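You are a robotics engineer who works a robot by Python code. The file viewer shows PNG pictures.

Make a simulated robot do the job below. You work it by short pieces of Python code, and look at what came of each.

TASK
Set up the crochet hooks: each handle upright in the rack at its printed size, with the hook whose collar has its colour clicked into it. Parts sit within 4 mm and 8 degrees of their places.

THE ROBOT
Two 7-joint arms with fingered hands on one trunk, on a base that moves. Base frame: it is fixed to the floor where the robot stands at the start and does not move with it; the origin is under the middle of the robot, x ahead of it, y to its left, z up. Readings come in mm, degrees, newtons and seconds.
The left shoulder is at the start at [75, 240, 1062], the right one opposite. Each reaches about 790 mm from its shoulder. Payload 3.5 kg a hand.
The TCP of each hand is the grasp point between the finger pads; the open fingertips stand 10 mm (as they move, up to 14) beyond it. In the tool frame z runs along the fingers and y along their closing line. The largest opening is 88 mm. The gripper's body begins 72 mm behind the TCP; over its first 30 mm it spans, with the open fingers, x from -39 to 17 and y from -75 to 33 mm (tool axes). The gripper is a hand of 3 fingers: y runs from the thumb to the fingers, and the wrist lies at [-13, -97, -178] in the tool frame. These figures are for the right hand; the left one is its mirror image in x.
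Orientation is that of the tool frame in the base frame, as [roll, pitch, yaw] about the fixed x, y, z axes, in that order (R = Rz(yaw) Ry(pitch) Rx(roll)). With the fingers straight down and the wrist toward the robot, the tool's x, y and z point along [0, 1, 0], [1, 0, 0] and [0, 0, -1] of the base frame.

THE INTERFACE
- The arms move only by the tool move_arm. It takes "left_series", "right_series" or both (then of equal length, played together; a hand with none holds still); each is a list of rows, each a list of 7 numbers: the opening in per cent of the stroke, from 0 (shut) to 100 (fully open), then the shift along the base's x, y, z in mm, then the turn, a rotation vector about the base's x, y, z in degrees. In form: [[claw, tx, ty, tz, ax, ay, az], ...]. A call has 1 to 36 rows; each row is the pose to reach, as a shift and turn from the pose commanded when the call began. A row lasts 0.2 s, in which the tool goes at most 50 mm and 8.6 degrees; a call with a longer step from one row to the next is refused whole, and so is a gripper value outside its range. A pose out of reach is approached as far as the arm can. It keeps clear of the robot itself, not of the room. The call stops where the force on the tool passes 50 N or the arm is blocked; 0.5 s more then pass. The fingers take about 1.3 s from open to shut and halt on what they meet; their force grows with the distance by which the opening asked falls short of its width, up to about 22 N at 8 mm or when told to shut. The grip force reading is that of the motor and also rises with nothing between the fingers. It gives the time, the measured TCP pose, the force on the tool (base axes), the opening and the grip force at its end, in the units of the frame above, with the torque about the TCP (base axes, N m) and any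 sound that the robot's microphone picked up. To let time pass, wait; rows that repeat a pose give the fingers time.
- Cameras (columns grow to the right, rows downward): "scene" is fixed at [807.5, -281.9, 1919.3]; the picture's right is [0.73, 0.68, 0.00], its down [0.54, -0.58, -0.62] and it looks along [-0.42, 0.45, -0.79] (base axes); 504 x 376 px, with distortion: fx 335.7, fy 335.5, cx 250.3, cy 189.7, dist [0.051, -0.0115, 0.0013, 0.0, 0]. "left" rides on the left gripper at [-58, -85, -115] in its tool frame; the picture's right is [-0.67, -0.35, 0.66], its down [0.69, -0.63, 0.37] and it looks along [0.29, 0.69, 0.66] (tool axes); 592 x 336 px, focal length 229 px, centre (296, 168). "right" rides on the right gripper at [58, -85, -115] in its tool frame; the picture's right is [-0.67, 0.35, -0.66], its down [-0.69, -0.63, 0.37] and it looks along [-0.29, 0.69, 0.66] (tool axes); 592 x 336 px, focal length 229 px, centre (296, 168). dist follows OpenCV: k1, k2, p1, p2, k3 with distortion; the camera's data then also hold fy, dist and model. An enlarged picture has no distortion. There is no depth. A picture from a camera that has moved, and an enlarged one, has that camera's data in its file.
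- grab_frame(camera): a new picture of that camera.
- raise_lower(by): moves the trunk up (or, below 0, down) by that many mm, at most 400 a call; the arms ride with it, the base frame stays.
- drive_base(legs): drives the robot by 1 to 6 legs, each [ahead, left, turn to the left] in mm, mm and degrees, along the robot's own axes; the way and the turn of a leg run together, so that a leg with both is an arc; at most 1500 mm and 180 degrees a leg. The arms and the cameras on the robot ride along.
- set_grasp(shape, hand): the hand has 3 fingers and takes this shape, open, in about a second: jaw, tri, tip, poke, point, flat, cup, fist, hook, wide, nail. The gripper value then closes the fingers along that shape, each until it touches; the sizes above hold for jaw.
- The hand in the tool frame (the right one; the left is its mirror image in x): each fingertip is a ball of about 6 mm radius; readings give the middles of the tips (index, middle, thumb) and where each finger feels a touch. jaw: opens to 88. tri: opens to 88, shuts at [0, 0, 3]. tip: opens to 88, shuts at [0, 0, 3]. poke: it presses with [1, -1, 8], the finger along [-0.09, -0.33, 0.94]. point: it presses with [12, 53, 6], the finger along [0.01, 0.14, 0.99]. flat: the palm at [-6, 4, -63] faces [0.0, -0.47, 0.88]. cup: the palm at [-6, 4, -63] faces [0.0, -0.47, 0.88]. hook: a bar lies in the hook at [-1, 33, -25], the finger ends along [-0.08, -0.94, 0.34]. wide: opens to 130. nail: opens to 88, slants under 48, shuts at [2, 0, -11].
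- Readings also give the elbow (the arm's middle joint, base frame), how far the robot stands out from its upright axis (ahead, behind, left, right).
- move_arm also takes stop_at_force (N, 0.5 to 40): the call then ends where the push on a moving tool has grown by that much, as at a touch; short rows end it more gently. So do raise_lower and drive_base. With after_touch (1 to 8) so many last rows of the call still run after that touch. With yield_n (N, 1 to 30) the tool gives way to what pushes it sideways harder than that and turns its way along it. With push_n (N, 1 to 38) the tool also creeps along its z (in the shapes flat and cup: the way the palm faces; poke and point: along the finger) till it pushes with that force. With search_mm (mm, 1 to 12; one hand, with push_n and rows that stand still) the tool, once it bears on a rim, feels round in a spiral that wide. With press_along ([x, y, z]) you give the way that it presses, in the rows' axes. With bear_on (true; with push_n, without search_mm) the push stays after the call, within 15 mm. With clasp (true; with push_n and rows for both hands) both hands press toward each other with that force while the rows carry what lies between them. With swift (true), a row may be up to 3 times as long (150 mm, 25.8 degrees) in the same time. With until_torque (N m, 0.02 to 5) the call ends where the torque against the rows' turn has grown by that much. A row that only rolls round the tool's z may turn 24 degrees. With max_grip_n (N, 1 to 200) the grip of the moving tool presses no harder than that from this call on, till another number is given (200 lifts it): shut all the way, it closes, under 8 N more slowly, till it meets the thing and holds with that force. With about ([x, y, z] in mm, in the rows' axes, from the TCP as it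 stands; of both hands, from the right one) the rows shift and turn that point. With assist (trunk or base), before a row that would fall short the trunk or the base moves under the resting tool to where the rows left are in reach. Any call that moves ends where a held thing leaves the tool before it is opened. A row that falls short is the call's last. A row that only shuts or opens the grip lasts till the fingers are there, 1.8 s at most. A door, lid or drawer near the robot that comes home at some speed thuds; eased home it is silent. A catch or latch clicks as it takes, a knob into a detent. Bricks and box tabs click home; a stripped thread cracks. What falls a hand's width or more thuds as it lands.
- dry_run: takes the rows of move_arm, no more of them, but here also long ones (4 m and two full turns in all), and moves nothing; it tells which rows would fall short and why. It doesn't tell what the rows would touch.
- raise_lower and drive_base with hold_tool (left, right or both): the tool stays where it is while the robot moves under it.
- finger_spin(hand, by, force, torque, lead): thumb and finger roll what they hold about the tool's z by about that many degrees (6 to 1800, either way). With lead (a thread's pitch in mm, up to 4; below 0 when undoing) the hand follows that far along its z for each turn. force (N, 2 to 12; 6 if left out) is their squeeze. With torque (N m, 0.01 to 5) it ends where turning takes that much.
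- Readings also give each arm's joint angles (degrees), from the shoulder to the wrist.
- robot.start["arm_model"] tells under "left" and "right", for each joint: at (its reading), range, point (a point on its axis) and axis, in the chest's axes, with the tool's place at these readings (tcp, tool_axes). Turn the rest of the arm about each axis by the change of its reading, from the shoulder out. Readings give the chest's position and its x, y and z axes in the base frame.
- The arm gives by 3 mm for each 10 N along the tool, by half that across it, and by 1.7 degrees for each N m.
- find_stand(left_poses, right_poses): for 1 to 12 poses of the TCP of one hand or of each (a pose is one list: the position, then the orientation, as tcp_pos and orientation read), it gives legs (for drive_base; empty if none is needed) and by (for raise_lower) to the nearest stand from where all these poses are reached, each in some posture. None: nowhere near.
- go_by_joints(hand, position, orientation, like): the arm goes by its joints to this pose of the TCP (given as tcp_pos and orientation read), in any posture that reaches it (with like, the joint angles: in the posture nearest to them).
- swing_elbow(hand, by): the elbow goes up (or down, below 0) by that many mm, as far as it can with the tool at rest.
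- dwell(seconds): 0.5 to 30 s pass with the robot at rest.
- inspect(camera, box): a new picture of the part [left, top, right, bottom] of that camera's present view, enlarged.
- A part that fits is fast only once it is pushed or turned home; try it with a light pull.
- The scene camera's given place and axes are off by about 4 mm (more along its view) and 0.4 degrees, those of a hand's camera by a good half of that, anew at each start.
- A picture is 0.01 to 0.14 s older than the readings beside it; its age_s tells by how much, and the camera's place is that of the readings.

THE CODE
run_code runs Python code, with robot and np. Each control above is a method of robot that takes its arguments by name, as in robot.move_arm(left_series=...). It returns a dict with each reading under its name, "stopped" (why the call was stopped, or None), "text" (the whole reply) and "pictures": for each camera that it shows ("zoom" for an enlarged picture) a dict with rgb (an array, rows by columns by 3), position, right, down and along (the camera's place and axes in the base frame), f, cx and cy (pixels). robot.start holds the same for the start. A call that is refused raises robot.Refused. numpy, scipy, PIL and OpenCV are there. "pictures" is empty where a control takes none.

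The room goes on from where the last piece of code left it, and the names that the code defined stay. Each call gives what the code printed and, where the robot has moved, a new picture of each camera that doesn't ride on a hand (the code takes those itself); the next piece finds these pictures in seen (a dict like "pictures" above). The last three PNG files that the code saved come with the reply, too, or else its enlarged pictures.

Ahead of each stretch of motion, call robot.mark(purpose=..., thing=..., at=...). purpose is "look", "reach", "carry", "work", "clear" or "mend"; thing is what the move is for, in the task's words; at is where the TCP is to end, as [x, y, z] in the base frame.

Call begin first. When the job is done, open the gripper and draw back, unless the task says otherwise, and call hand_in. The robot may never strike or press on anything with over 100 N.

Request:
begin()

```text
The code runs in /workdir/runs/start0.
t: 0.0
left_tcp_pos: [364.4, 381.3, 1064.3]
left_orientation: [-179.9, 0.1, 89.9]
left_force: [0.0, -0.8, 0.6]
left_wrist_torque: [-0.02, -0.02, 0.0]
left_grip_width: 88.0
left_grasp_force: 0.1
left_shape: jaw
left_fingertips: [[-5.1, 48.3, 2.5], [8.5, 50.4, 3.0], [0.1, -49.9, 1.5]]
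left_joint angles: [-20.3, 90.4, 74.6, 129.1, 132.0, -109.3, 71.8]
left_elbow: [70.4, 542.2, 1092.8]
right_tcp_pos: [463.1, 23.2, 1098.3]
right_orientation: [-180.0, 0.0, 90.1]
right_force: [0.4, 0.5, -0.1]
right_wrist_torque: [-0.01, 0.0, -0.02]
right_grip_width: 87.5
right_grasp_force: 0.0
right_shape: jaw
right_fingertips: [[4.8, 49.2, 1.1], [-8.8, 50.5, 2.4], [-0.1, -50.7, 1.0]]
right_joint angles: [142.8, 45.4, -86.2, 105.6, -117.1, 100.2, -119.9]
right_elbow: [321.6, -275.1, 1287.5]
trunk travel left (down, up): [-150.0, 305.0]
robot x, y, heading: [3.0, -0.6, 0.2]
stands out: [526.0, 234.0, 611.0, 326.0]
chest position: [46.8, 2.1, 1065.9]
chest axes: [[0.9696, -0.0004, -0.2446], [0.0, 1.0, -0.0015], [0.2446, 0.0015, 0.9696]]
at 0 s; pictures: scene
```

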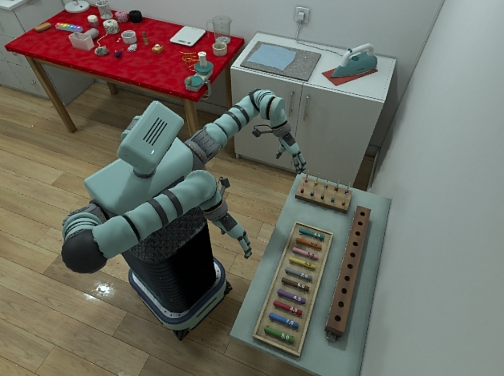

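```python
from PIL import Image
import cv2, json
print(robot.start.keys())
print(json.dumps(robot.start['arm_model']))
def save(p,name,scale=1):
    im=Image.fromarray(p['rgb'].astype(np.uint8))
    if scale!=1: im=im.resize((int(im.width*scale),int(im.height*scale)),Image.LANCZOS)
    im.save(name)
for k,v in robot.start['pictures'].items():
    print(k,{a:b for a,b in v.items() if a!='rgb'})
Z={}
for n,b in dict(a=[220,160,400,376],b=[285,160,365,220],c=[245,215,335,365]).items():
    r=robot.inspect(camera='scene',box=b)
    Z[n]=r['pictures']['zoom']
    print(Z[n]['rgb'].shape,{a:b for a,b in Z[n].items() if a!='rgb'})
    save(Z[n],f'z_{n}.png')
```

```text
dict_keys(['stopped', 'text', 't', 'left_tcp_pos', 'left_orientation', 'left_force', 'left_wrist_torque', 'left_grip_width', 'left_grasp_force', 'left_shape', 'left_fingertips', 'left_joint angles', 'left_elbow', 'right_tcp_pos', 'right_orientation', 'right_force', 'right_wrist_torque', 'right_grip_width', 'right_grasp_force', 'right_shape', 'right_fingertips', 'right_joint angles', 'right_elbow', 'trunk travel left (down, up)', 'robot x, y, heading', 'stands out', 'chest position', 'chest axes', 'pictures', 'arm_model'])
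{"left": {"at": [-20.3, 90.39, 74.62, 129.07, 132.0, -109.32, 71.83], "range": [[-66.0, 170.0], [-23.0, 147.0], [-147.0, 147.0], [2.0, 144.0], [-164.0, 164.0], [-164.0, 164.0], [-172.0, 172.0]], "point": [[36.6, 171.4, 0.9], [29.6, 238.4, 2.1], [20.5, 328.3, 4.4], [15.7, 539.0, 33.5], [69.8, 507.2, 106.0], [167.6, 390.9, 227.2], [210.5, 390.9, 192.8]], "axis": [[0.0012, -0.9549, -0.2969], [0.9388, 0.1034, -0.3286], [0.1008, -0.9946, -0.0251], [0.8179, 0.0972, -0.5672], [-0.5033, 0.5984, -0.6233], [-0.9051, -0.2687, -0.3295], [-0.7801, -0.001, 0.6256]], "slides": [false, false, false, false, false, false, false], "tcp": [305.3, 378.4, 78.7], "tool_axes": [[0.0006, 1.0, 0.0024], [0.9691, -0.0012, 0.2465], [0.2465, 0.0022, -0.9691]]}, "right": {"at": [142.81, 45.36, -86.19, 105.57, -117.09, 100.22, -119.94], "range": [[-66.0, 170.0], [-23.0, 147.0], [-147.0, 147.0], [2.0, 144.0], [-164.0, 164.0], [-164.0, 164.0], [-172.0, 172.0]], "point": [[36.7, -174.6, 0.4], [48.7, -231.5, 34.5], [96.6, -253.6, 107.8], [215.1, -277.3, 282.9], [239.0, -185.8, 298.9], [254.5, 7.3, 282.6], [297.4, 7.4, 248.2]], "axis": [[-0.0005, -0.9558, 0.2941], [0.7984, -0.1775, -0.5753], [0.5305, -0.2445, 0.8117], [-0.8156, 0.1137, 0.5673], [0.0801, 0.9933, -0.0839], [-0.0801, 0.4342, -0.8973], [0.7798, 0.0021, -0.626]], "slides": [false, false, false, false, false, false, false], "tcp": [392.2, 20.5, 134.1], "tool_axes": [[-0.0008, 1.0, 0.0023], [0.9693, 0.0002, 0.2461], [0.2461, 0.0025, -0.9693]]}}
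scene {'position': array([ 807.5, -281.9, 1919.3]), 'right': array([0.7308, 0.6826, 0.    ]), 'down': array([ 0.5378, -0.5757, -0.6159]), 'along': array([-0.4204,  0.4501, -0.7878]), 'f': 335.7, 'cx': 250.3, 'cy': 189.7, 'fy': 335.5, 'dist': array([ 0.051 , -0.0115,  0.0013,  0.    ,  0.    ]), 'model': 'radial', 'age_s': 0.057}
right {'position': array([ 376.5,   82. , 1213.3]), 'right': array([ 0.3503, -0.6681,  0.6564]), 'down': array([-0.6297, -0.6868, -0.363 ]), 'along': array([ 0.6933, -0.2862, -0.6613]), 'f': 229.4, 'cx': 296.0, 'cy': 168.0, 'age_s': 0.025}
left {'position': array([ 280.2,  325.6, 1179.9]), 'right': array([-0.3507, -0.6697, -0.6546]), 'down': array([-0.6281,  0.6866, -0.3659]), 'along': array([ 0.6945,  0.2829, -0.6615]), 'f': 229.4, 'cx': 296.0, 'cy': 168.0, 'age_s': 0.041}
(376, 504, 3) {'position': array([ 807.5, -281.9, 1919.3]), 'right': array([0.7308, 0.6826, 0.    ]), 'down': array([ 0.5378, -0.5757, -0.6159]), 'along': array([-0.4204,  0.4501, -0.7878]), 'f': 593.0, 'cx': 147.7, 'cy': 52.4, 'age_s': 0.057}
(376, 504, 3) {'position': array([ 807.5, -281.9, 1919.3]), 'right': array([0.7308, 0.6826, 0.    ]), 'down': array([ 0.5378, -0.5757, -0.6159]), 'along': array([-0.4204,  0.4501, -0.7878]), 'f': 2106.7, 'cx': -214.7, 'cy': 186.3, 'age_s': 0.057}
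(376, 504, 3) {'position': array([ 807.5, -281.9, 1919.3]), 'right': array([0.7308, 0.6826, 0.    ]), 'down': array([ 0.5378, -0.5757, -0.6159]), 'along': array([-0.4204,  0.4501, -0.7878]), 'f': 855.7, 'cx': 151.0, 'cy': -64.2, 'age_s': 0.057}
at 0 s; pictures: z_a.png, z_b.png, z_c.png
```

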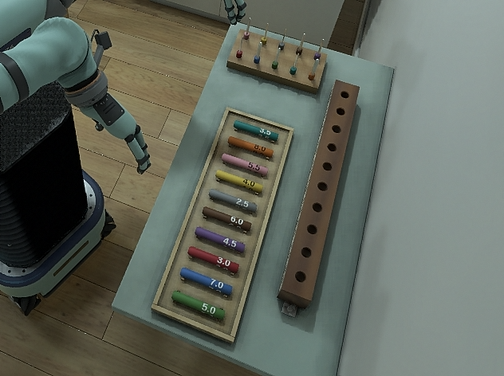

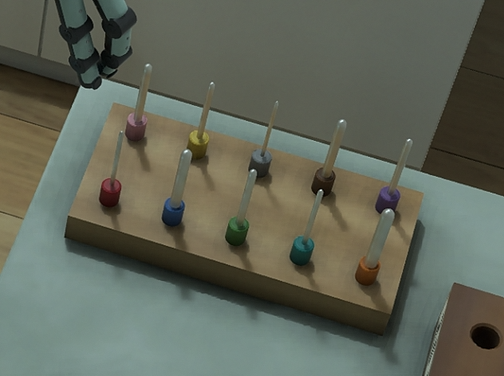

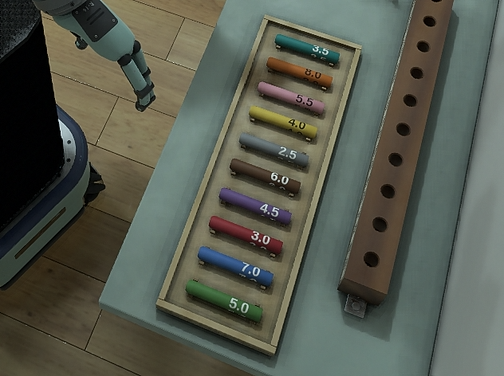

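```python
P0={}
for c in ['left','right']:
    P0[c]=robot.grab_frame(camera=c)['pictures'][c]
    save(P0[c],f'{c}.png',2)
r=robot.inspect(camera='scene',box=[320,260,380,350]); save(r['pictures']['zoom'],'z.png',2)
```

```text
at 0 s; pictures: left.png, right.png, z.png
```

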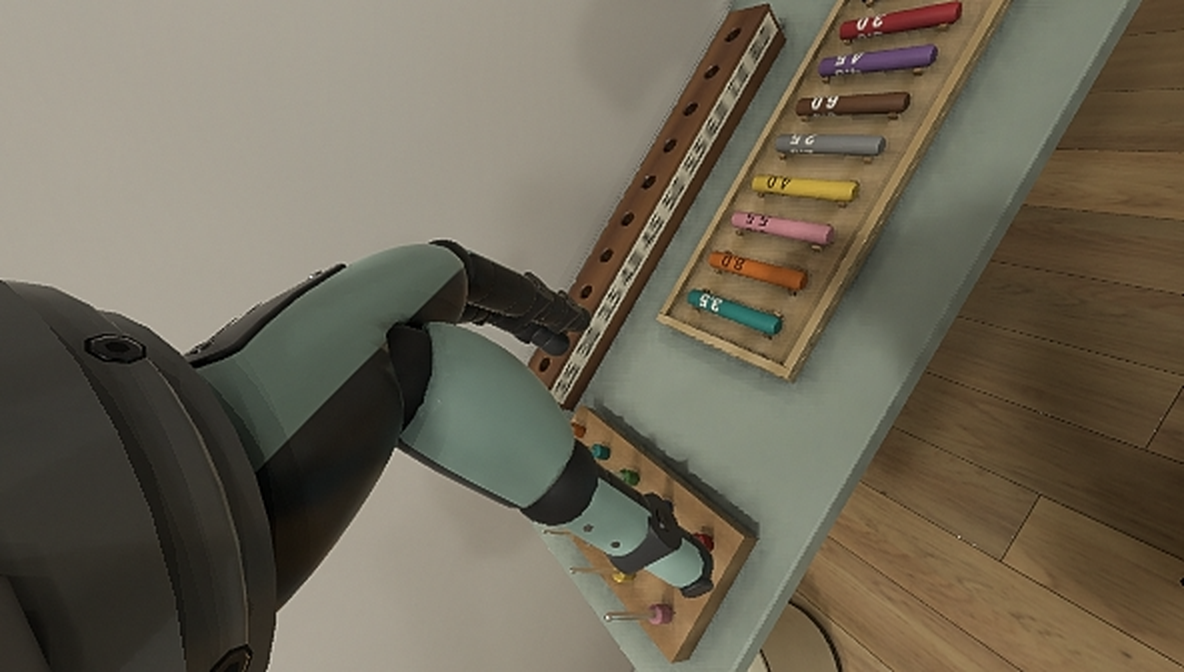

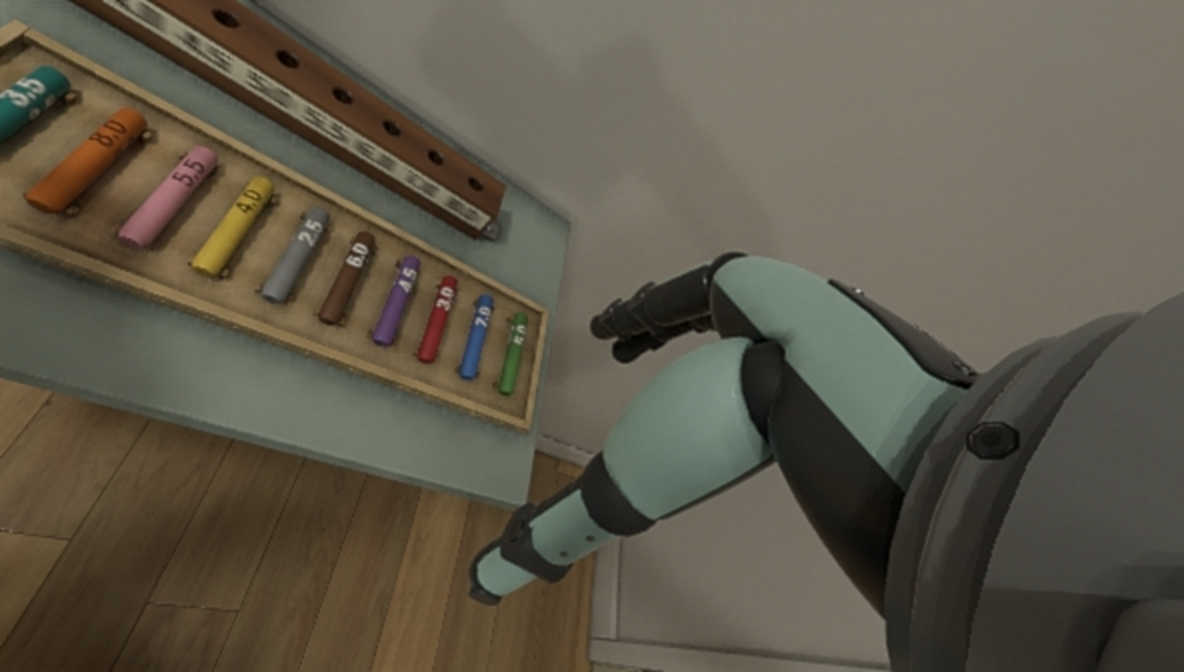

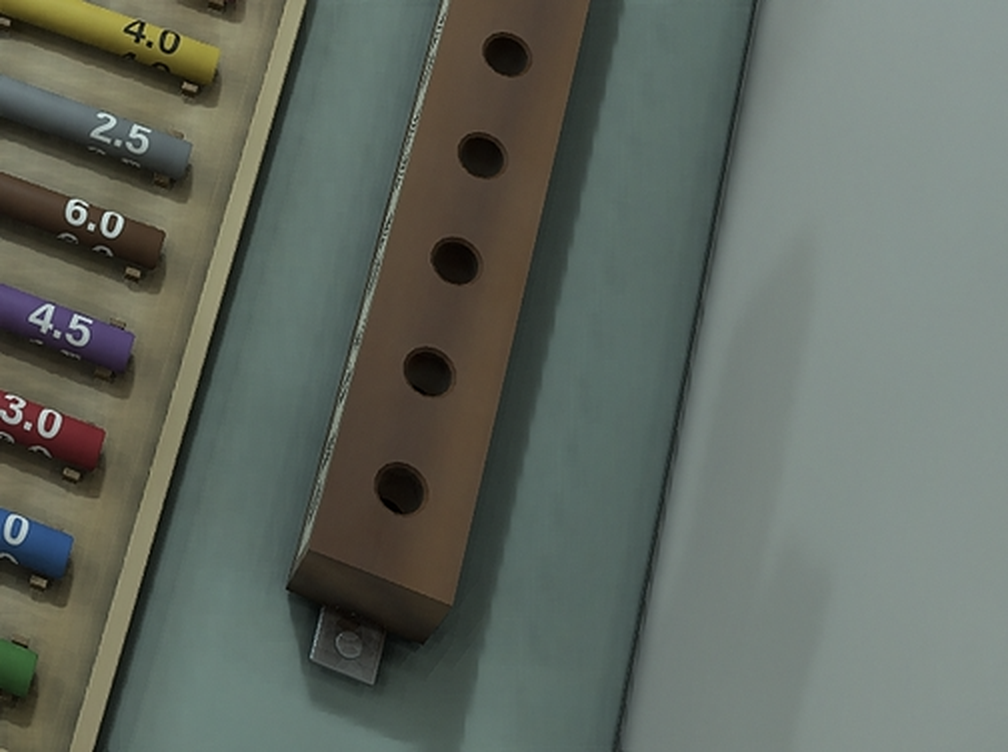

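```python
def zoom(cam,box,name=None,scale=1):
    p=robot.inspect(camera=cam,box=[int(b) for b in box])['pictures']['zoom']
    if name: save(p,name,scale)
    return p
def rot(name,ang,out=None):
    Image.open(name).rotate(ang,expand=True,resample=Image.BICUBIC).save(out or name)
Z['l1']=zoom('left',[255,100,355,210],'z1.png',2)
Z['l2']=zoom('left',[300,0,400,110],'z2.png',2)
Z['r1']=zoom('right',[40,0,270,130],'z3.png',2)
rot('z1.png',235); rot('z2.png',235)
```

```text
at 0 s; pictures: z3.png, z1.png, z2.png
```

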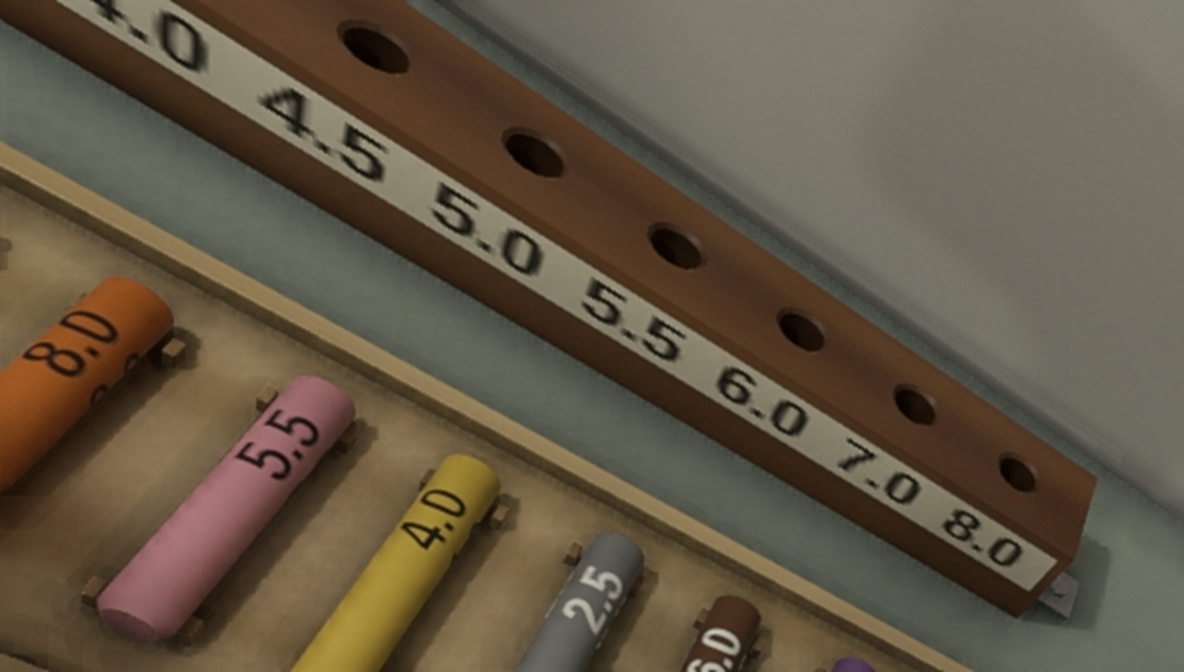

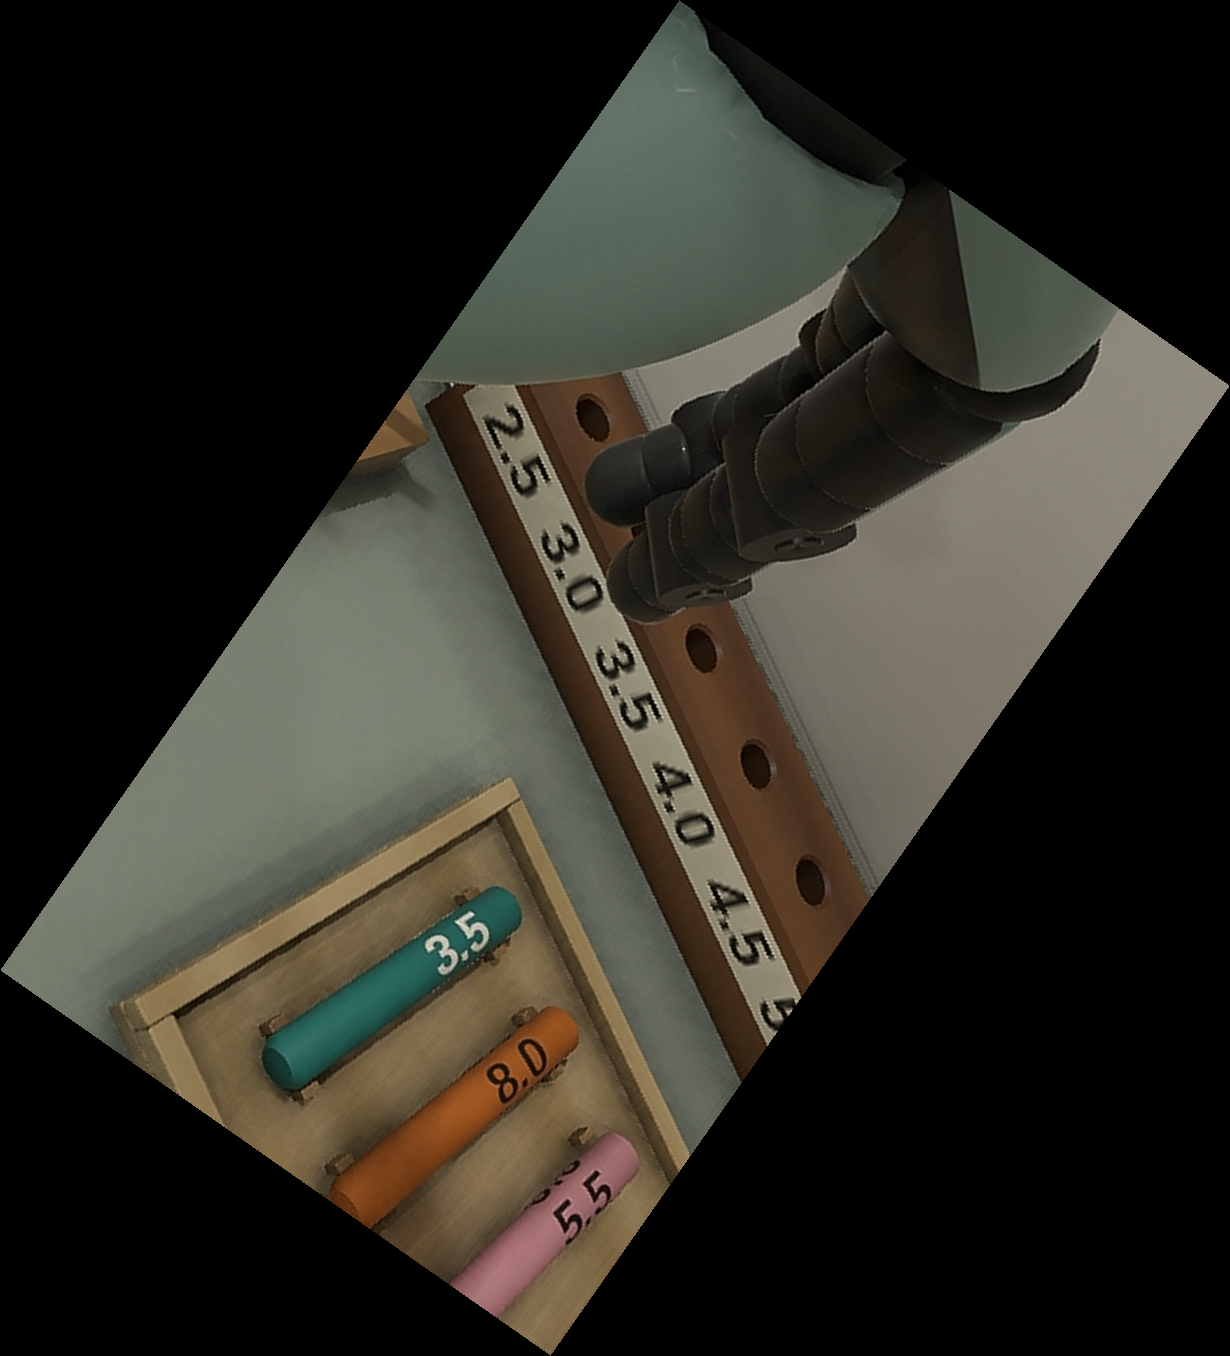

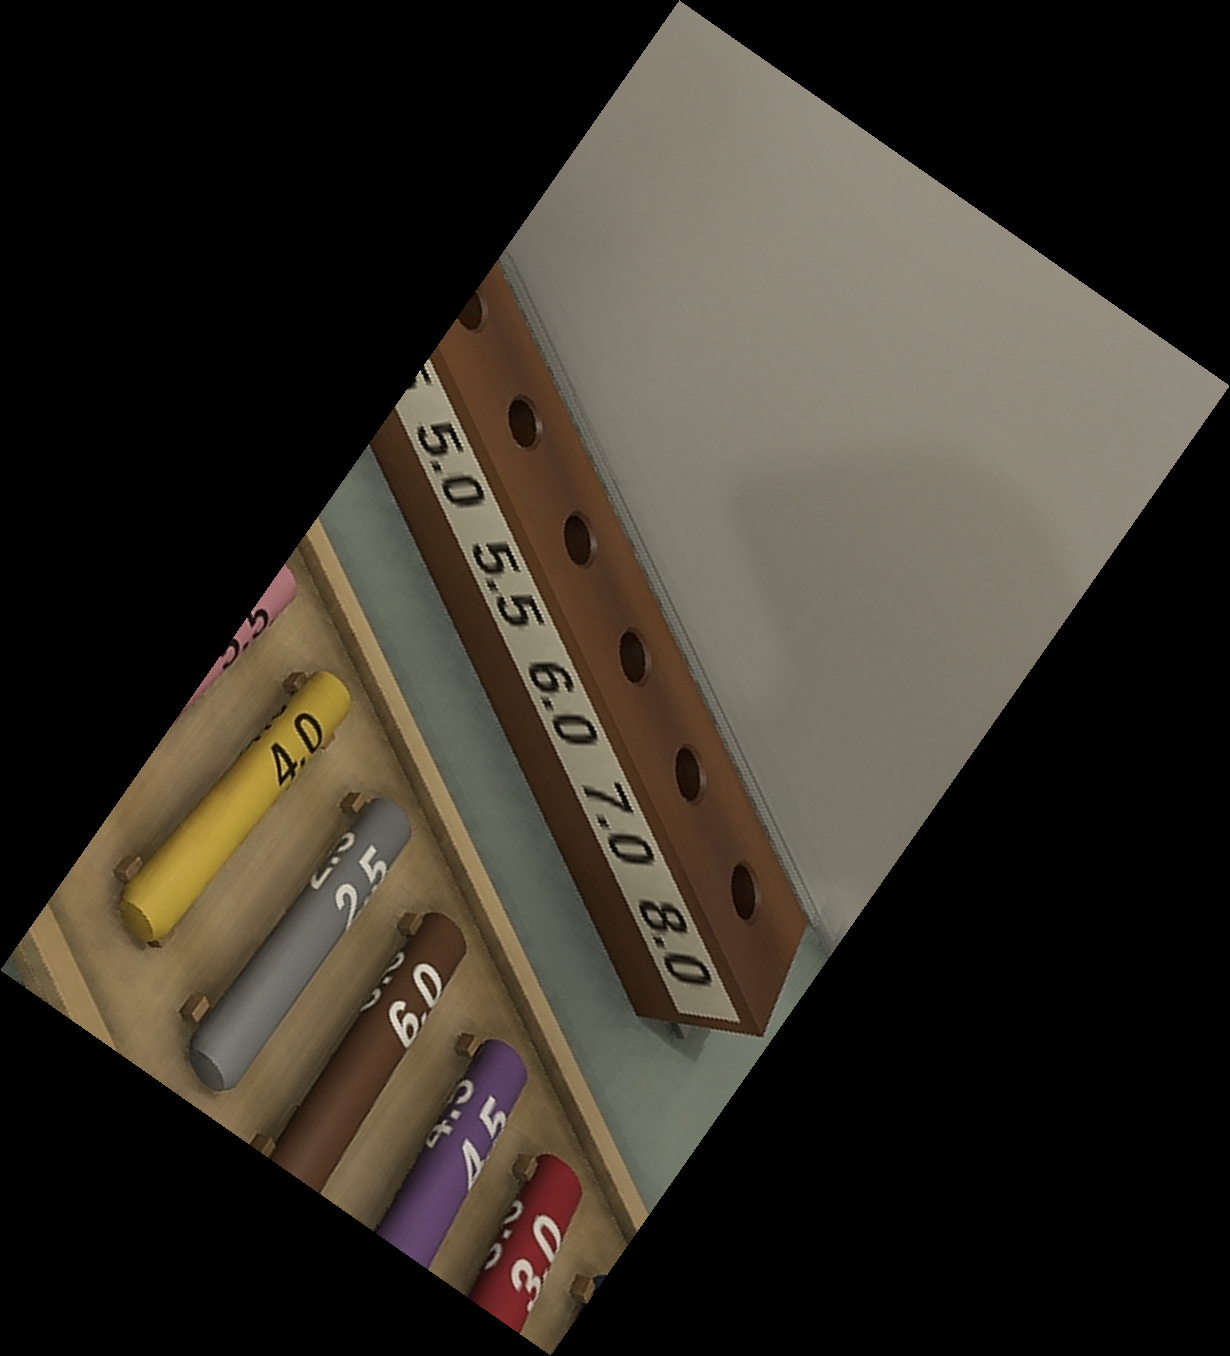

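```python
def ray(p,u,v):
    if 'dist' in p and p.get('dist') is not None:
        K=np.array([[p['f'],0,p['cx']],[0,p.get('fy',p['f']),p['cy']],[0,0,1]])
        x,y=cv2.undistortPoints(np.array([[[u,v]]],float),K,np.array(p['dist'],float))[0,0]
    else:
        x=(u-p['cx'])/p['f']; y=(v-p['cy'])/p['f']
    d=p['along']+x*p['right']+y*p['down']
    return np.array(p['position'],float),d/np.linalg.norm(d)
def onz(p,u,v,z):
    o,d=ray(p,u,v); return o+d*(z-o[2])/d[2]
def tri(*obs):
    A=np.zeros((3,3));b=np.zeros(3);rs=[]
    for p,u,v in obs:
        o,d=ray(p,u,v);M=np.eye(3)-np.outer(d,d);A+=M;b+=M@o;rs.append((o,M))
    X=np.linalg.solve(A,b)
    return X,[round(float(np.linalg.norm(M@(X-o))),1) for o,M in rs]
def proj(p,X):
    X=np.atleast_2d(np.array(X,float))-p['position']
    z=X@p['along'];x=X@p['right']/z;y=X@p['down']/z
    if 'dist' in p and p.get('dist') is not None:
        k1,k2,p1,p2,k3=p['dist'];r2=x*x+y*y;s=1+k1*r2+k2*r2**2+k3*r2**3
        x,y=x*s+2*p1*x*y+p2*(r2+2*x*x),y*s+p1*(r2+2*y*y)+2*p2*x*y
    return np.stack([p['cx']+p['f']*x,p['cy']+p.get('fy',p['f'])*y],-1)
np.set_printoptions(precision=1,suppress=True,linewidth=150)
# holes in raw pictures
S=robot.start['pictures']['scene']
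print(tri((Z['a'],301,276),(Z['r1'],1017/2,471/2),(P0['left'],733/2,35/2)))
print(tri((Z['a'],320,186),(Z['r1'],373/2,48/2),(P0['left'],627/2,219/2)))
print(tri((Z['a'],317,208),(Z['r1'],533/2,152/2),(P0['left'],649/2,182/2)))
print(tri((Z['a'],345,95),(P0['left'],545/2,365/2)))
Z['s_h1']=zoom('scene',[285,222,345,282],'z1.png',2)
Z['l_h1']=zoom('left',[335,100,425,180],'z2.png',2)
Z['r_h1']=zoom('right',[0,25,140,145],'z3.png',2)
```

```text
(array([777.6, 138.9, 867.8]), [1.2, 2.7, 1.8])
(array([705.8, 345.5, 851. ]), [25.6, 14.7, 13.1])
(array([726.8, 302.5, 848.2]), [24.1, 16.0, 10.9])
(array([631.8, 525.6, 864.7]), [1.3, 1.3])
at 0 s; pictures: z1.png, z2.png, z3.png
```

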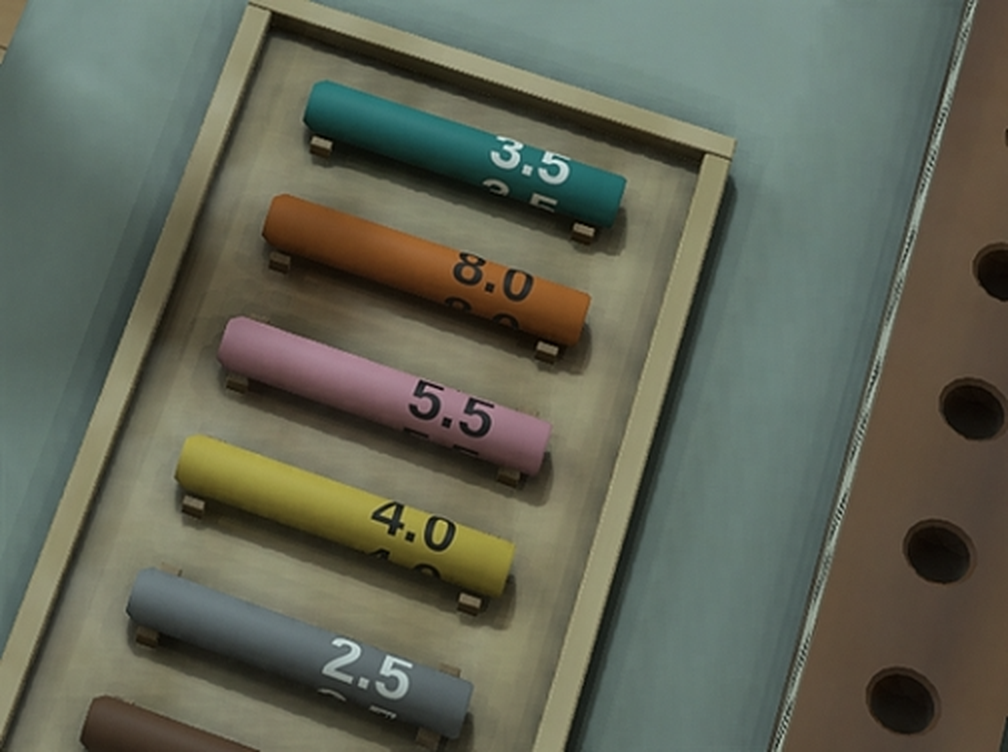

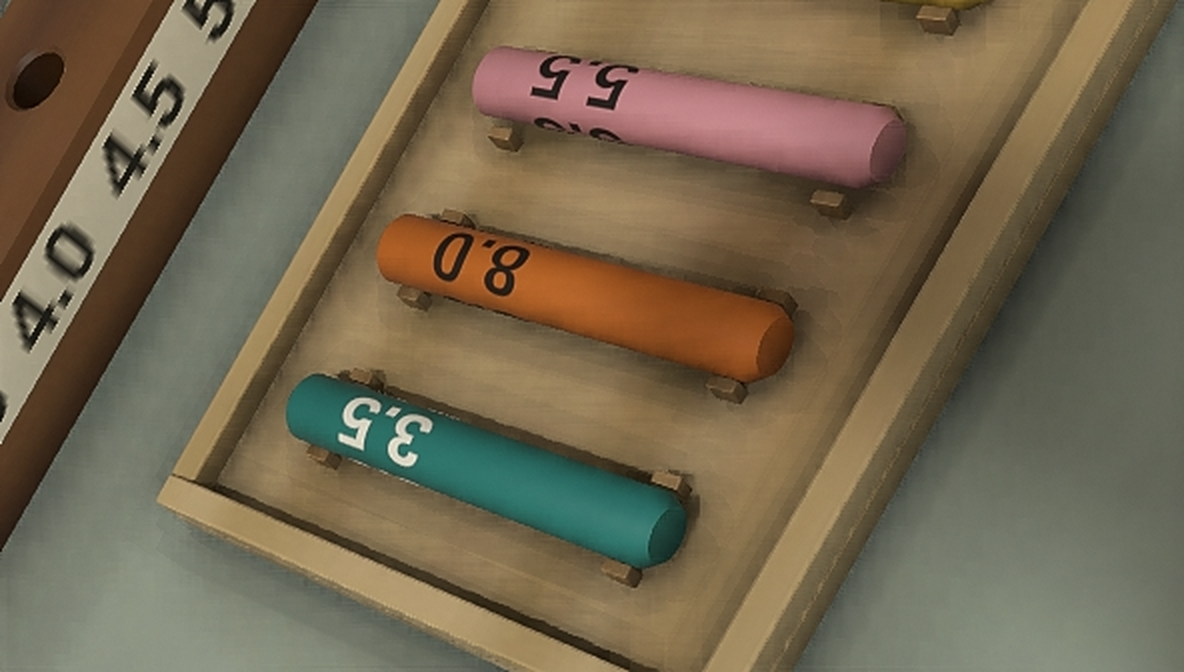

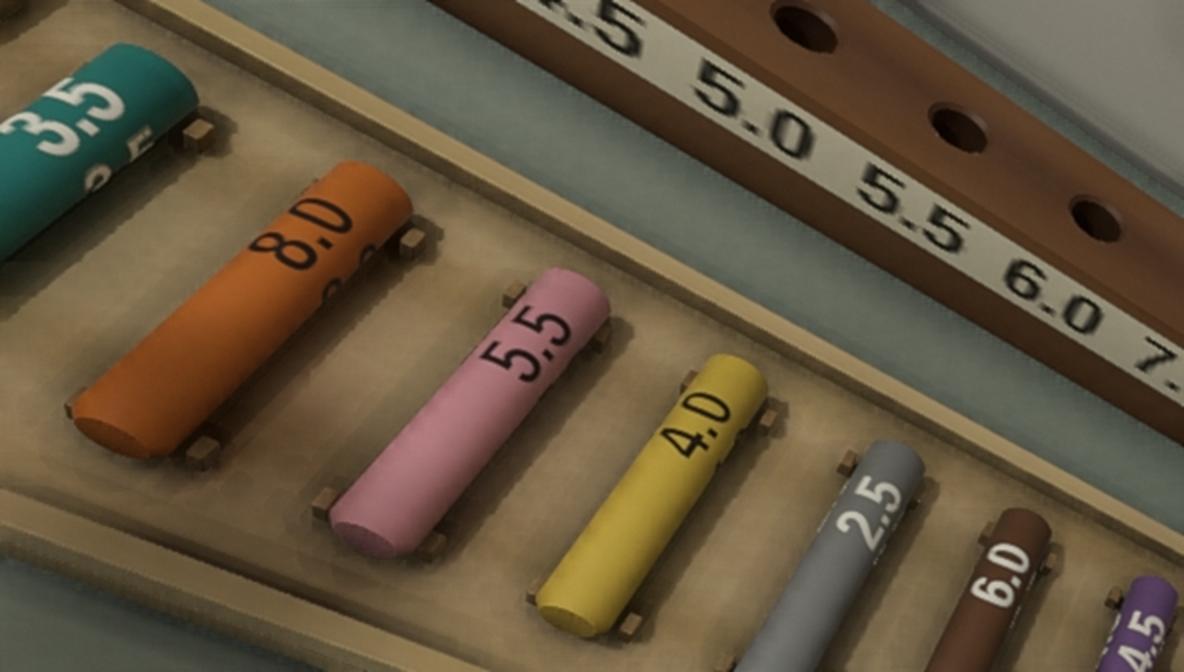

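```python
def T2(*obs):
    X,r=tri(*[(p,u/2,v/2) for p,u,v in obs]); return X,r
print('tray far-left corner',T2((Z['s_h1'],736,142),(Z['l_h1'],158,501)))
print('teal near chock -y',T2((Z['s_h1'],321,144),(Z['l_h1'],670,480)))
print('teal far chock -y',T2((Z['s_h1'],583,231),(Z['l_h1'],366,375),(Z['r_h1'],199,131)))
print('orange far chock -y',T2((Z['s_h1'],547,348),(Z['l_h1'],456,216),(Z['r_h1'],412,239)))
print('orange near end',T2((Z['s_h1'],271,217),(Z['l_h1'],775,346),(Z['r_h1'],107,435)))
print('pink near end',T2((Z['s_h1'],227,340),(Z['l_h1'],888,151),(Z['r_h1'],362,539)))
print('teal near end',T2((Z['s_h1'],313,104),(Z['l_h1'],667,535)))
Z['s_k']=zoom('scene',[290,168,358,218],'z1.png',2)
Z['l_k']=zoom('left',[260,195,390,335],'z2.png',2)
Z['s_t']=zoom('scene',[220,290,340,376],'z3.png',2)
```

```text
tray far-left corner (array([593.7, 401.6, 831.5]), [1.0, 1.0])
teal near chock -y (array([503.7, 317. , 829.9]), [0.2, 0.2])
teal far chock -y (array([576.8, 346. , 828.6]), [0.8, 2.2, 2.9])
orange far chock -y (array([591.8, 307. , 829.2]), [1.0, 2.2, 3.0])
orange near end (array([507.2, 285.8, 831.2]), [1.4, 2.2, 3.3])
pink near end (array([523.1, 244.8, 831.4]), [1.7, 2.1, 3.3])
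teal near end (array([493.9, 325.1, 831.6]), [0.0, 0.0])
at 0 s; pictures: z1.png, z2.png, z3.png
```

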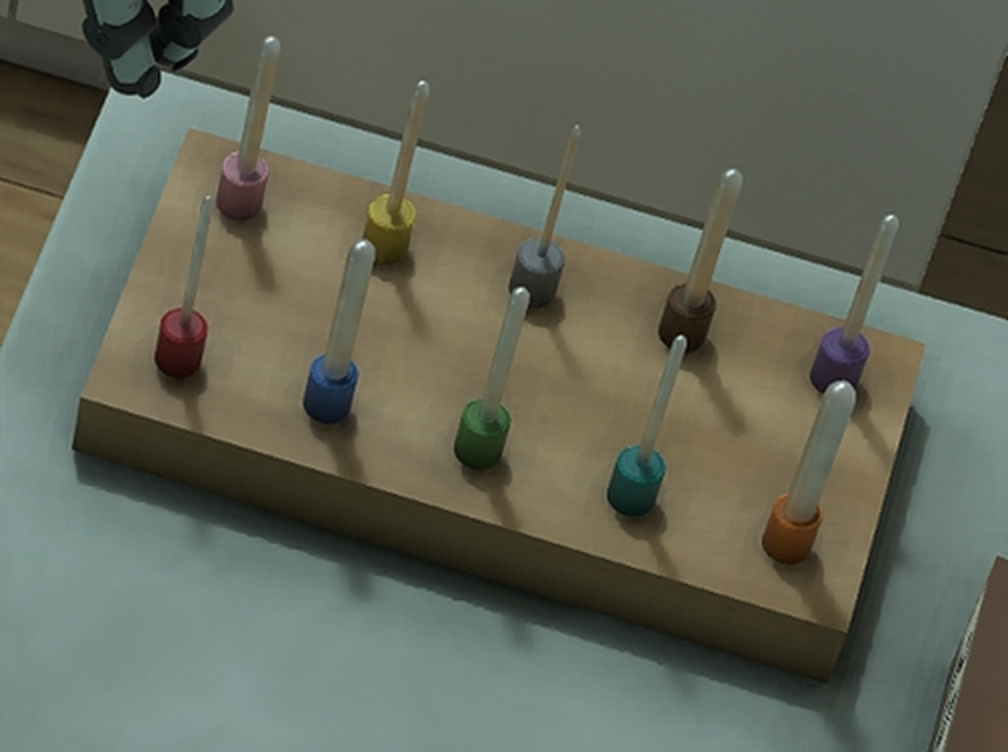

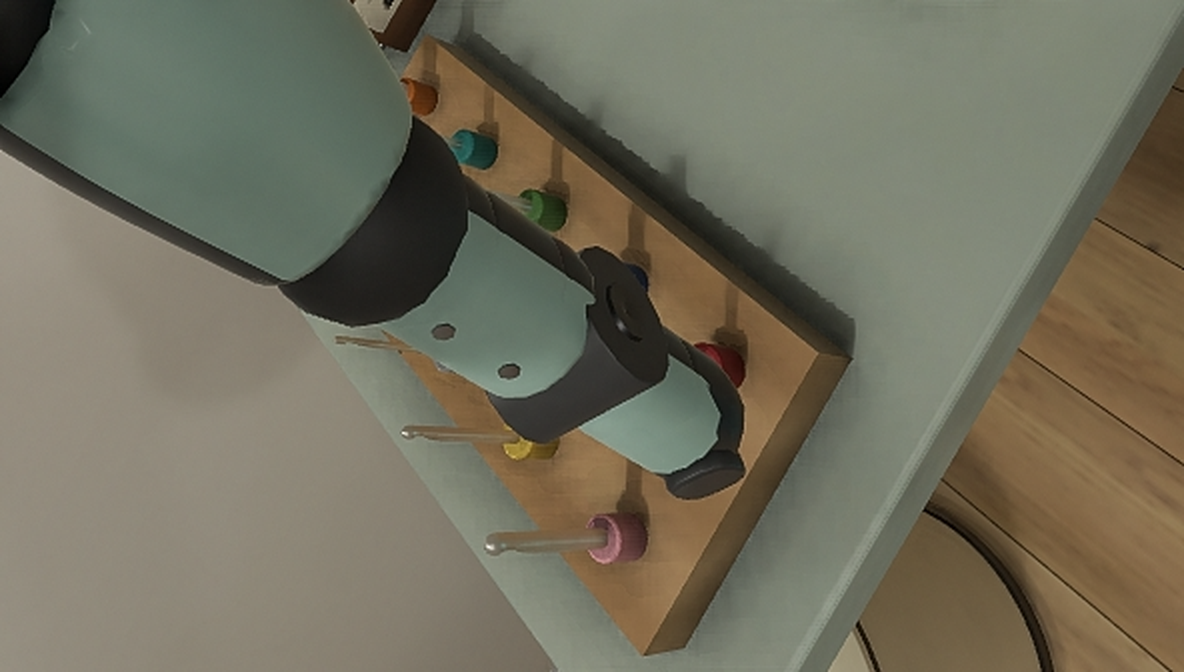

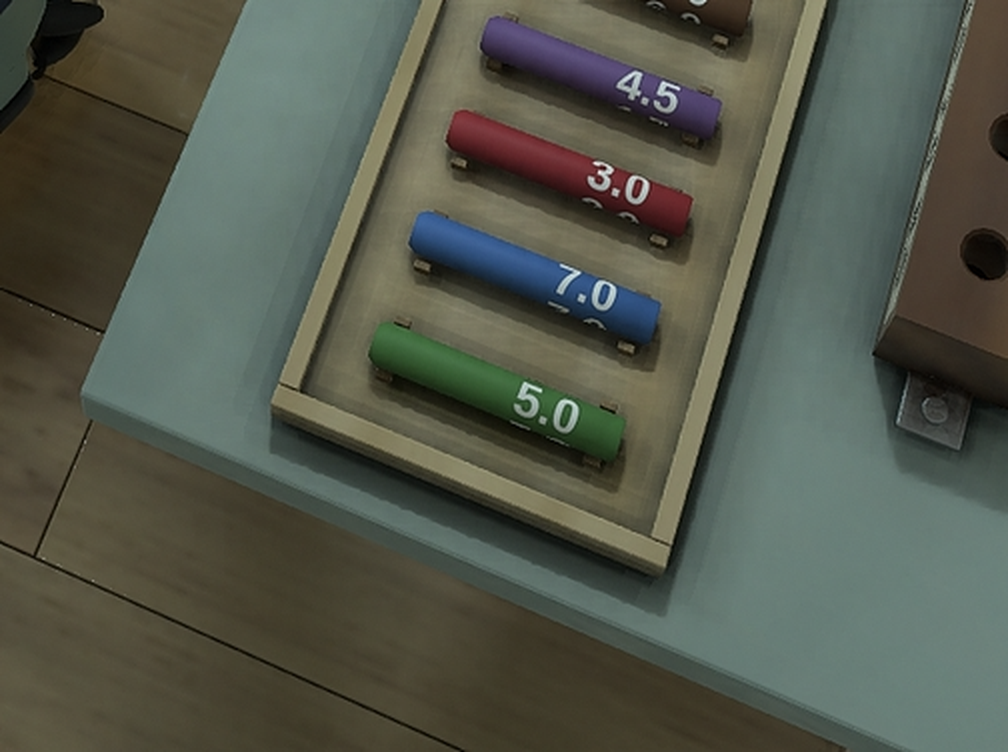

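```python
print('pink tip',T2((Z['s_k'],272,42),(Z['l_k'],490,545)))
print('yellow tip',T2((Z['s_k'],422,86),(Z['l_k'],405,432)))
print('grey tip',T2((Z['s_k'],576,128),(Z['l_k'],338,341)))
print('pink collar top',T2((Z['s_k'],246,169),(Z['l_k'],603,539)))
print('block corner top near/-y',T2((Z['s_k'],81,398),(Z['l_k'],820,353)))
print('block corner bot near/-y',T2((Z['s_k'],73,450),(Z['l_k'],852,359)))
print('block corner top near/+y',T2((Z['s_k'],189,128),(Z['l_k'],645,655)))
print('block corner top far/-y',T2((Z['s_k'],847,633),(Z['l_k'],430,36)))
TH=np.radians(20.7)
eu=np.array([np.cos(TH),np.sin(TH),0]); ev=np.array([-np.sin(TH),np.cos(TH),0]); ez=np.array([0,0,1.])
def W(u,v,z): return u*eu+v*ev+z*ez
def UV(X): return np.array([X@eu,X@ev,X[2]])
def topview(p,z,u0,u1,v0,v1,s=1.5):
    # picture: up = +u, left = +v
    us=np.arange(u1,u0,-1/s); vs=np.arange(v1,v0,-1/s)
    VV,UU=np.meshgrid(vs,us)
    X=UU[...,None]*eu+VV[...,None]*ev+z*ez
    px=proj(p,X.reshape(-1,3)).reshape(*UU.shape,2).astype(np.float32)
    return cv2.remap(p['rgb'].astype(np.uint8),px[...,0],px[...,1],cv2.INTER_CUBIC)
def grid(im,u0,u1,v0,v1,s,step=50):
    im=im.copy()
    for u in range(int(np.ceil(u0/step)*step),int(u1),step):
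        y=int((u1-u)*s); cv2.line(im,(0,y),(12,y),(255,255,0),1); cv2.putText(im,str(u),(14,y+4),0,0.4,(255,255,0),1)
    for v in range(int(np.ceil(v0/step)*step),int(v1),step):
        x=int((v1-v)*s); cv2.line(im,(x,0),(x,12),(255,255,0),1); cv2.putText(im,str(v),(x-12,24),0,0.4,(255,255,0),1)
    return im
Image.fromarray(grid(topview(Z['a'],831,450,950,-350,500),450,950,-350,500,1.5)).save('top.png')
```

```text
pink tip (array([369.6, 528.7, 906.2]), [1.8, 1.8])
yellow tip (array([408.8, 542.6, 907.9]), [2.1, 2.1])
grey tip (array([447.4, 557.7, 908. ]), [1.7, 1.7])
pink collar top (array([369.3, 529.3, 851.5]), [1.4, 1.4])
block corner top near/-y (array([379.7, 444.1, 836.5]), [0.5, 0.5])
block corner bot near/-y (array([379.9, 444.5, 812.5]), [0.5, 0.5])
block corner top near/+y (array([341.7, 542.2, 835.3]), [1.1, 1.1])
block corner top far/-y (array([574.8, 519.1, 838.4]), [0.7, 0.7])
at 0 s; pictures: top.png
```

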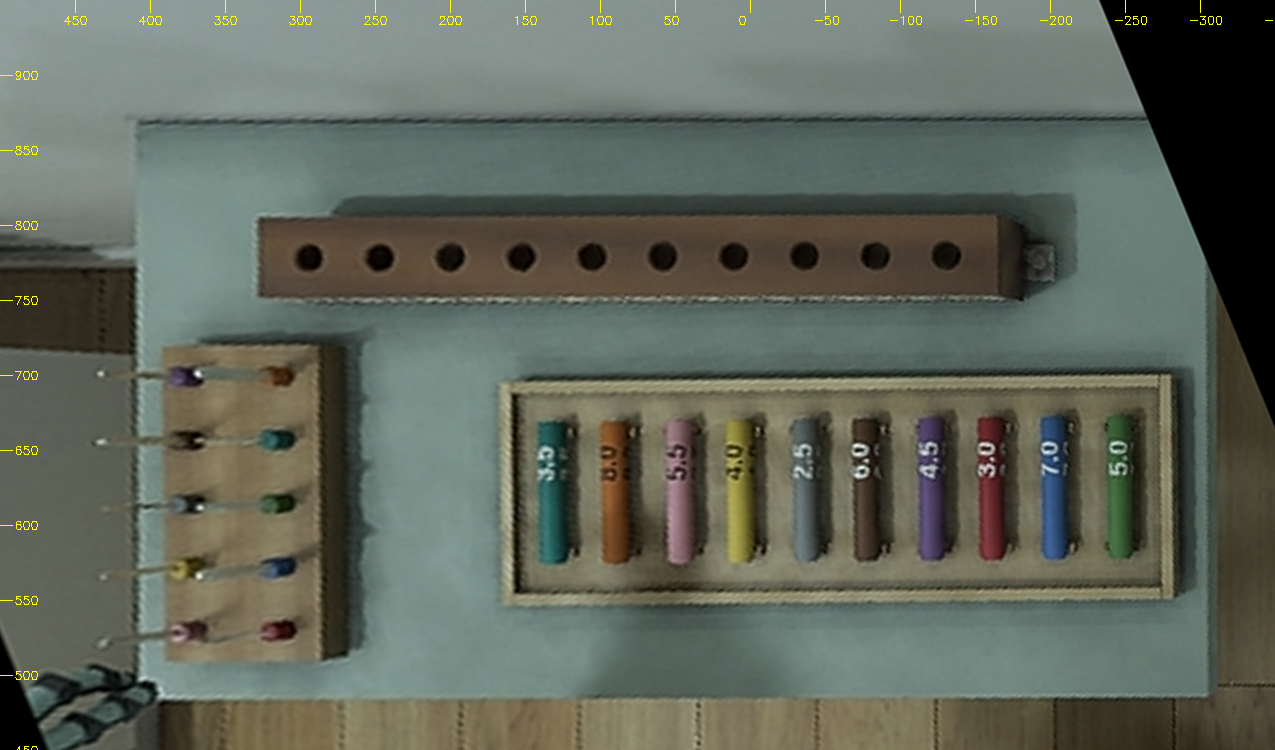

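```python
Z['s_rh']=zoom('scene',[185,165,275,265],'z1.png',2)
Z['s_lh']=zoom('scene',[235,85,325,185],'z2.png',2)
Z['s_b']=zoom('scene',[110,200,290,360],'z3.png',2)
print(robot.start['text'])
```

```text
t: 0.0
left_tcp_pos: [364.4, 381.3, 1064.3]
left_orientation: [-179.9, 0.1, 89.9]
left_force: [0.0, -0.8, 0.6]
left_wrist_torque: [-0.02, -0.02, 0.0]
left_grip_width: 88.0
left_grasp_force: 0.1
left_shape: jaw
left_fingertips: [[-5.1, 48.3, 2.5], [8.5, 50.4, 3.0], [0.1, -49.9, 1.5]]
left_joint angles: [-20.3, 90.4, 74.6, 129.1, 132.0, -109.3, 71.8]
left_elbow: [70.4, 542.2, 1092.8]
right_tcp_pos: [463.1, 23.2, 1098.3]
right_orientation: [-180.0, 0.0, 90.1]
right_force: [0.4, 0.5, -0.1]
right_wrist_torque: [-0.01, 0.0, -0.02]
right_grip_width: 87.5
right_grasp_force: 0.0
right_shape: jaw
right_fingertips: [[4.8, 49.2, 1.1], [-8.8, 50.5, 2.4], [-0.1, -50.7, 1.0]]
right_joint angles: [142.8, 45.4, -86.2, 105.6, -117.1, 100.2, -119.9]
right_elbow: [321.6, -275.1, 1287.5]
trunk travel left (down, up): [-150.0, 305.0]
robot x, y, heading: [3.0, -0.6, 0.2]
stands out: [526.0, 234.0, 611.0, 326.0]
chest position: [46.8, 2.1, 1065.9]
chest axes: [[0.9696, -0.0004, -0.2446], [0.0, 1.0, -0.0015], [0.2446, 0.0015, 0.9696]]
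at 0 s; pictures: z1.png, z2.png, z3.png
```

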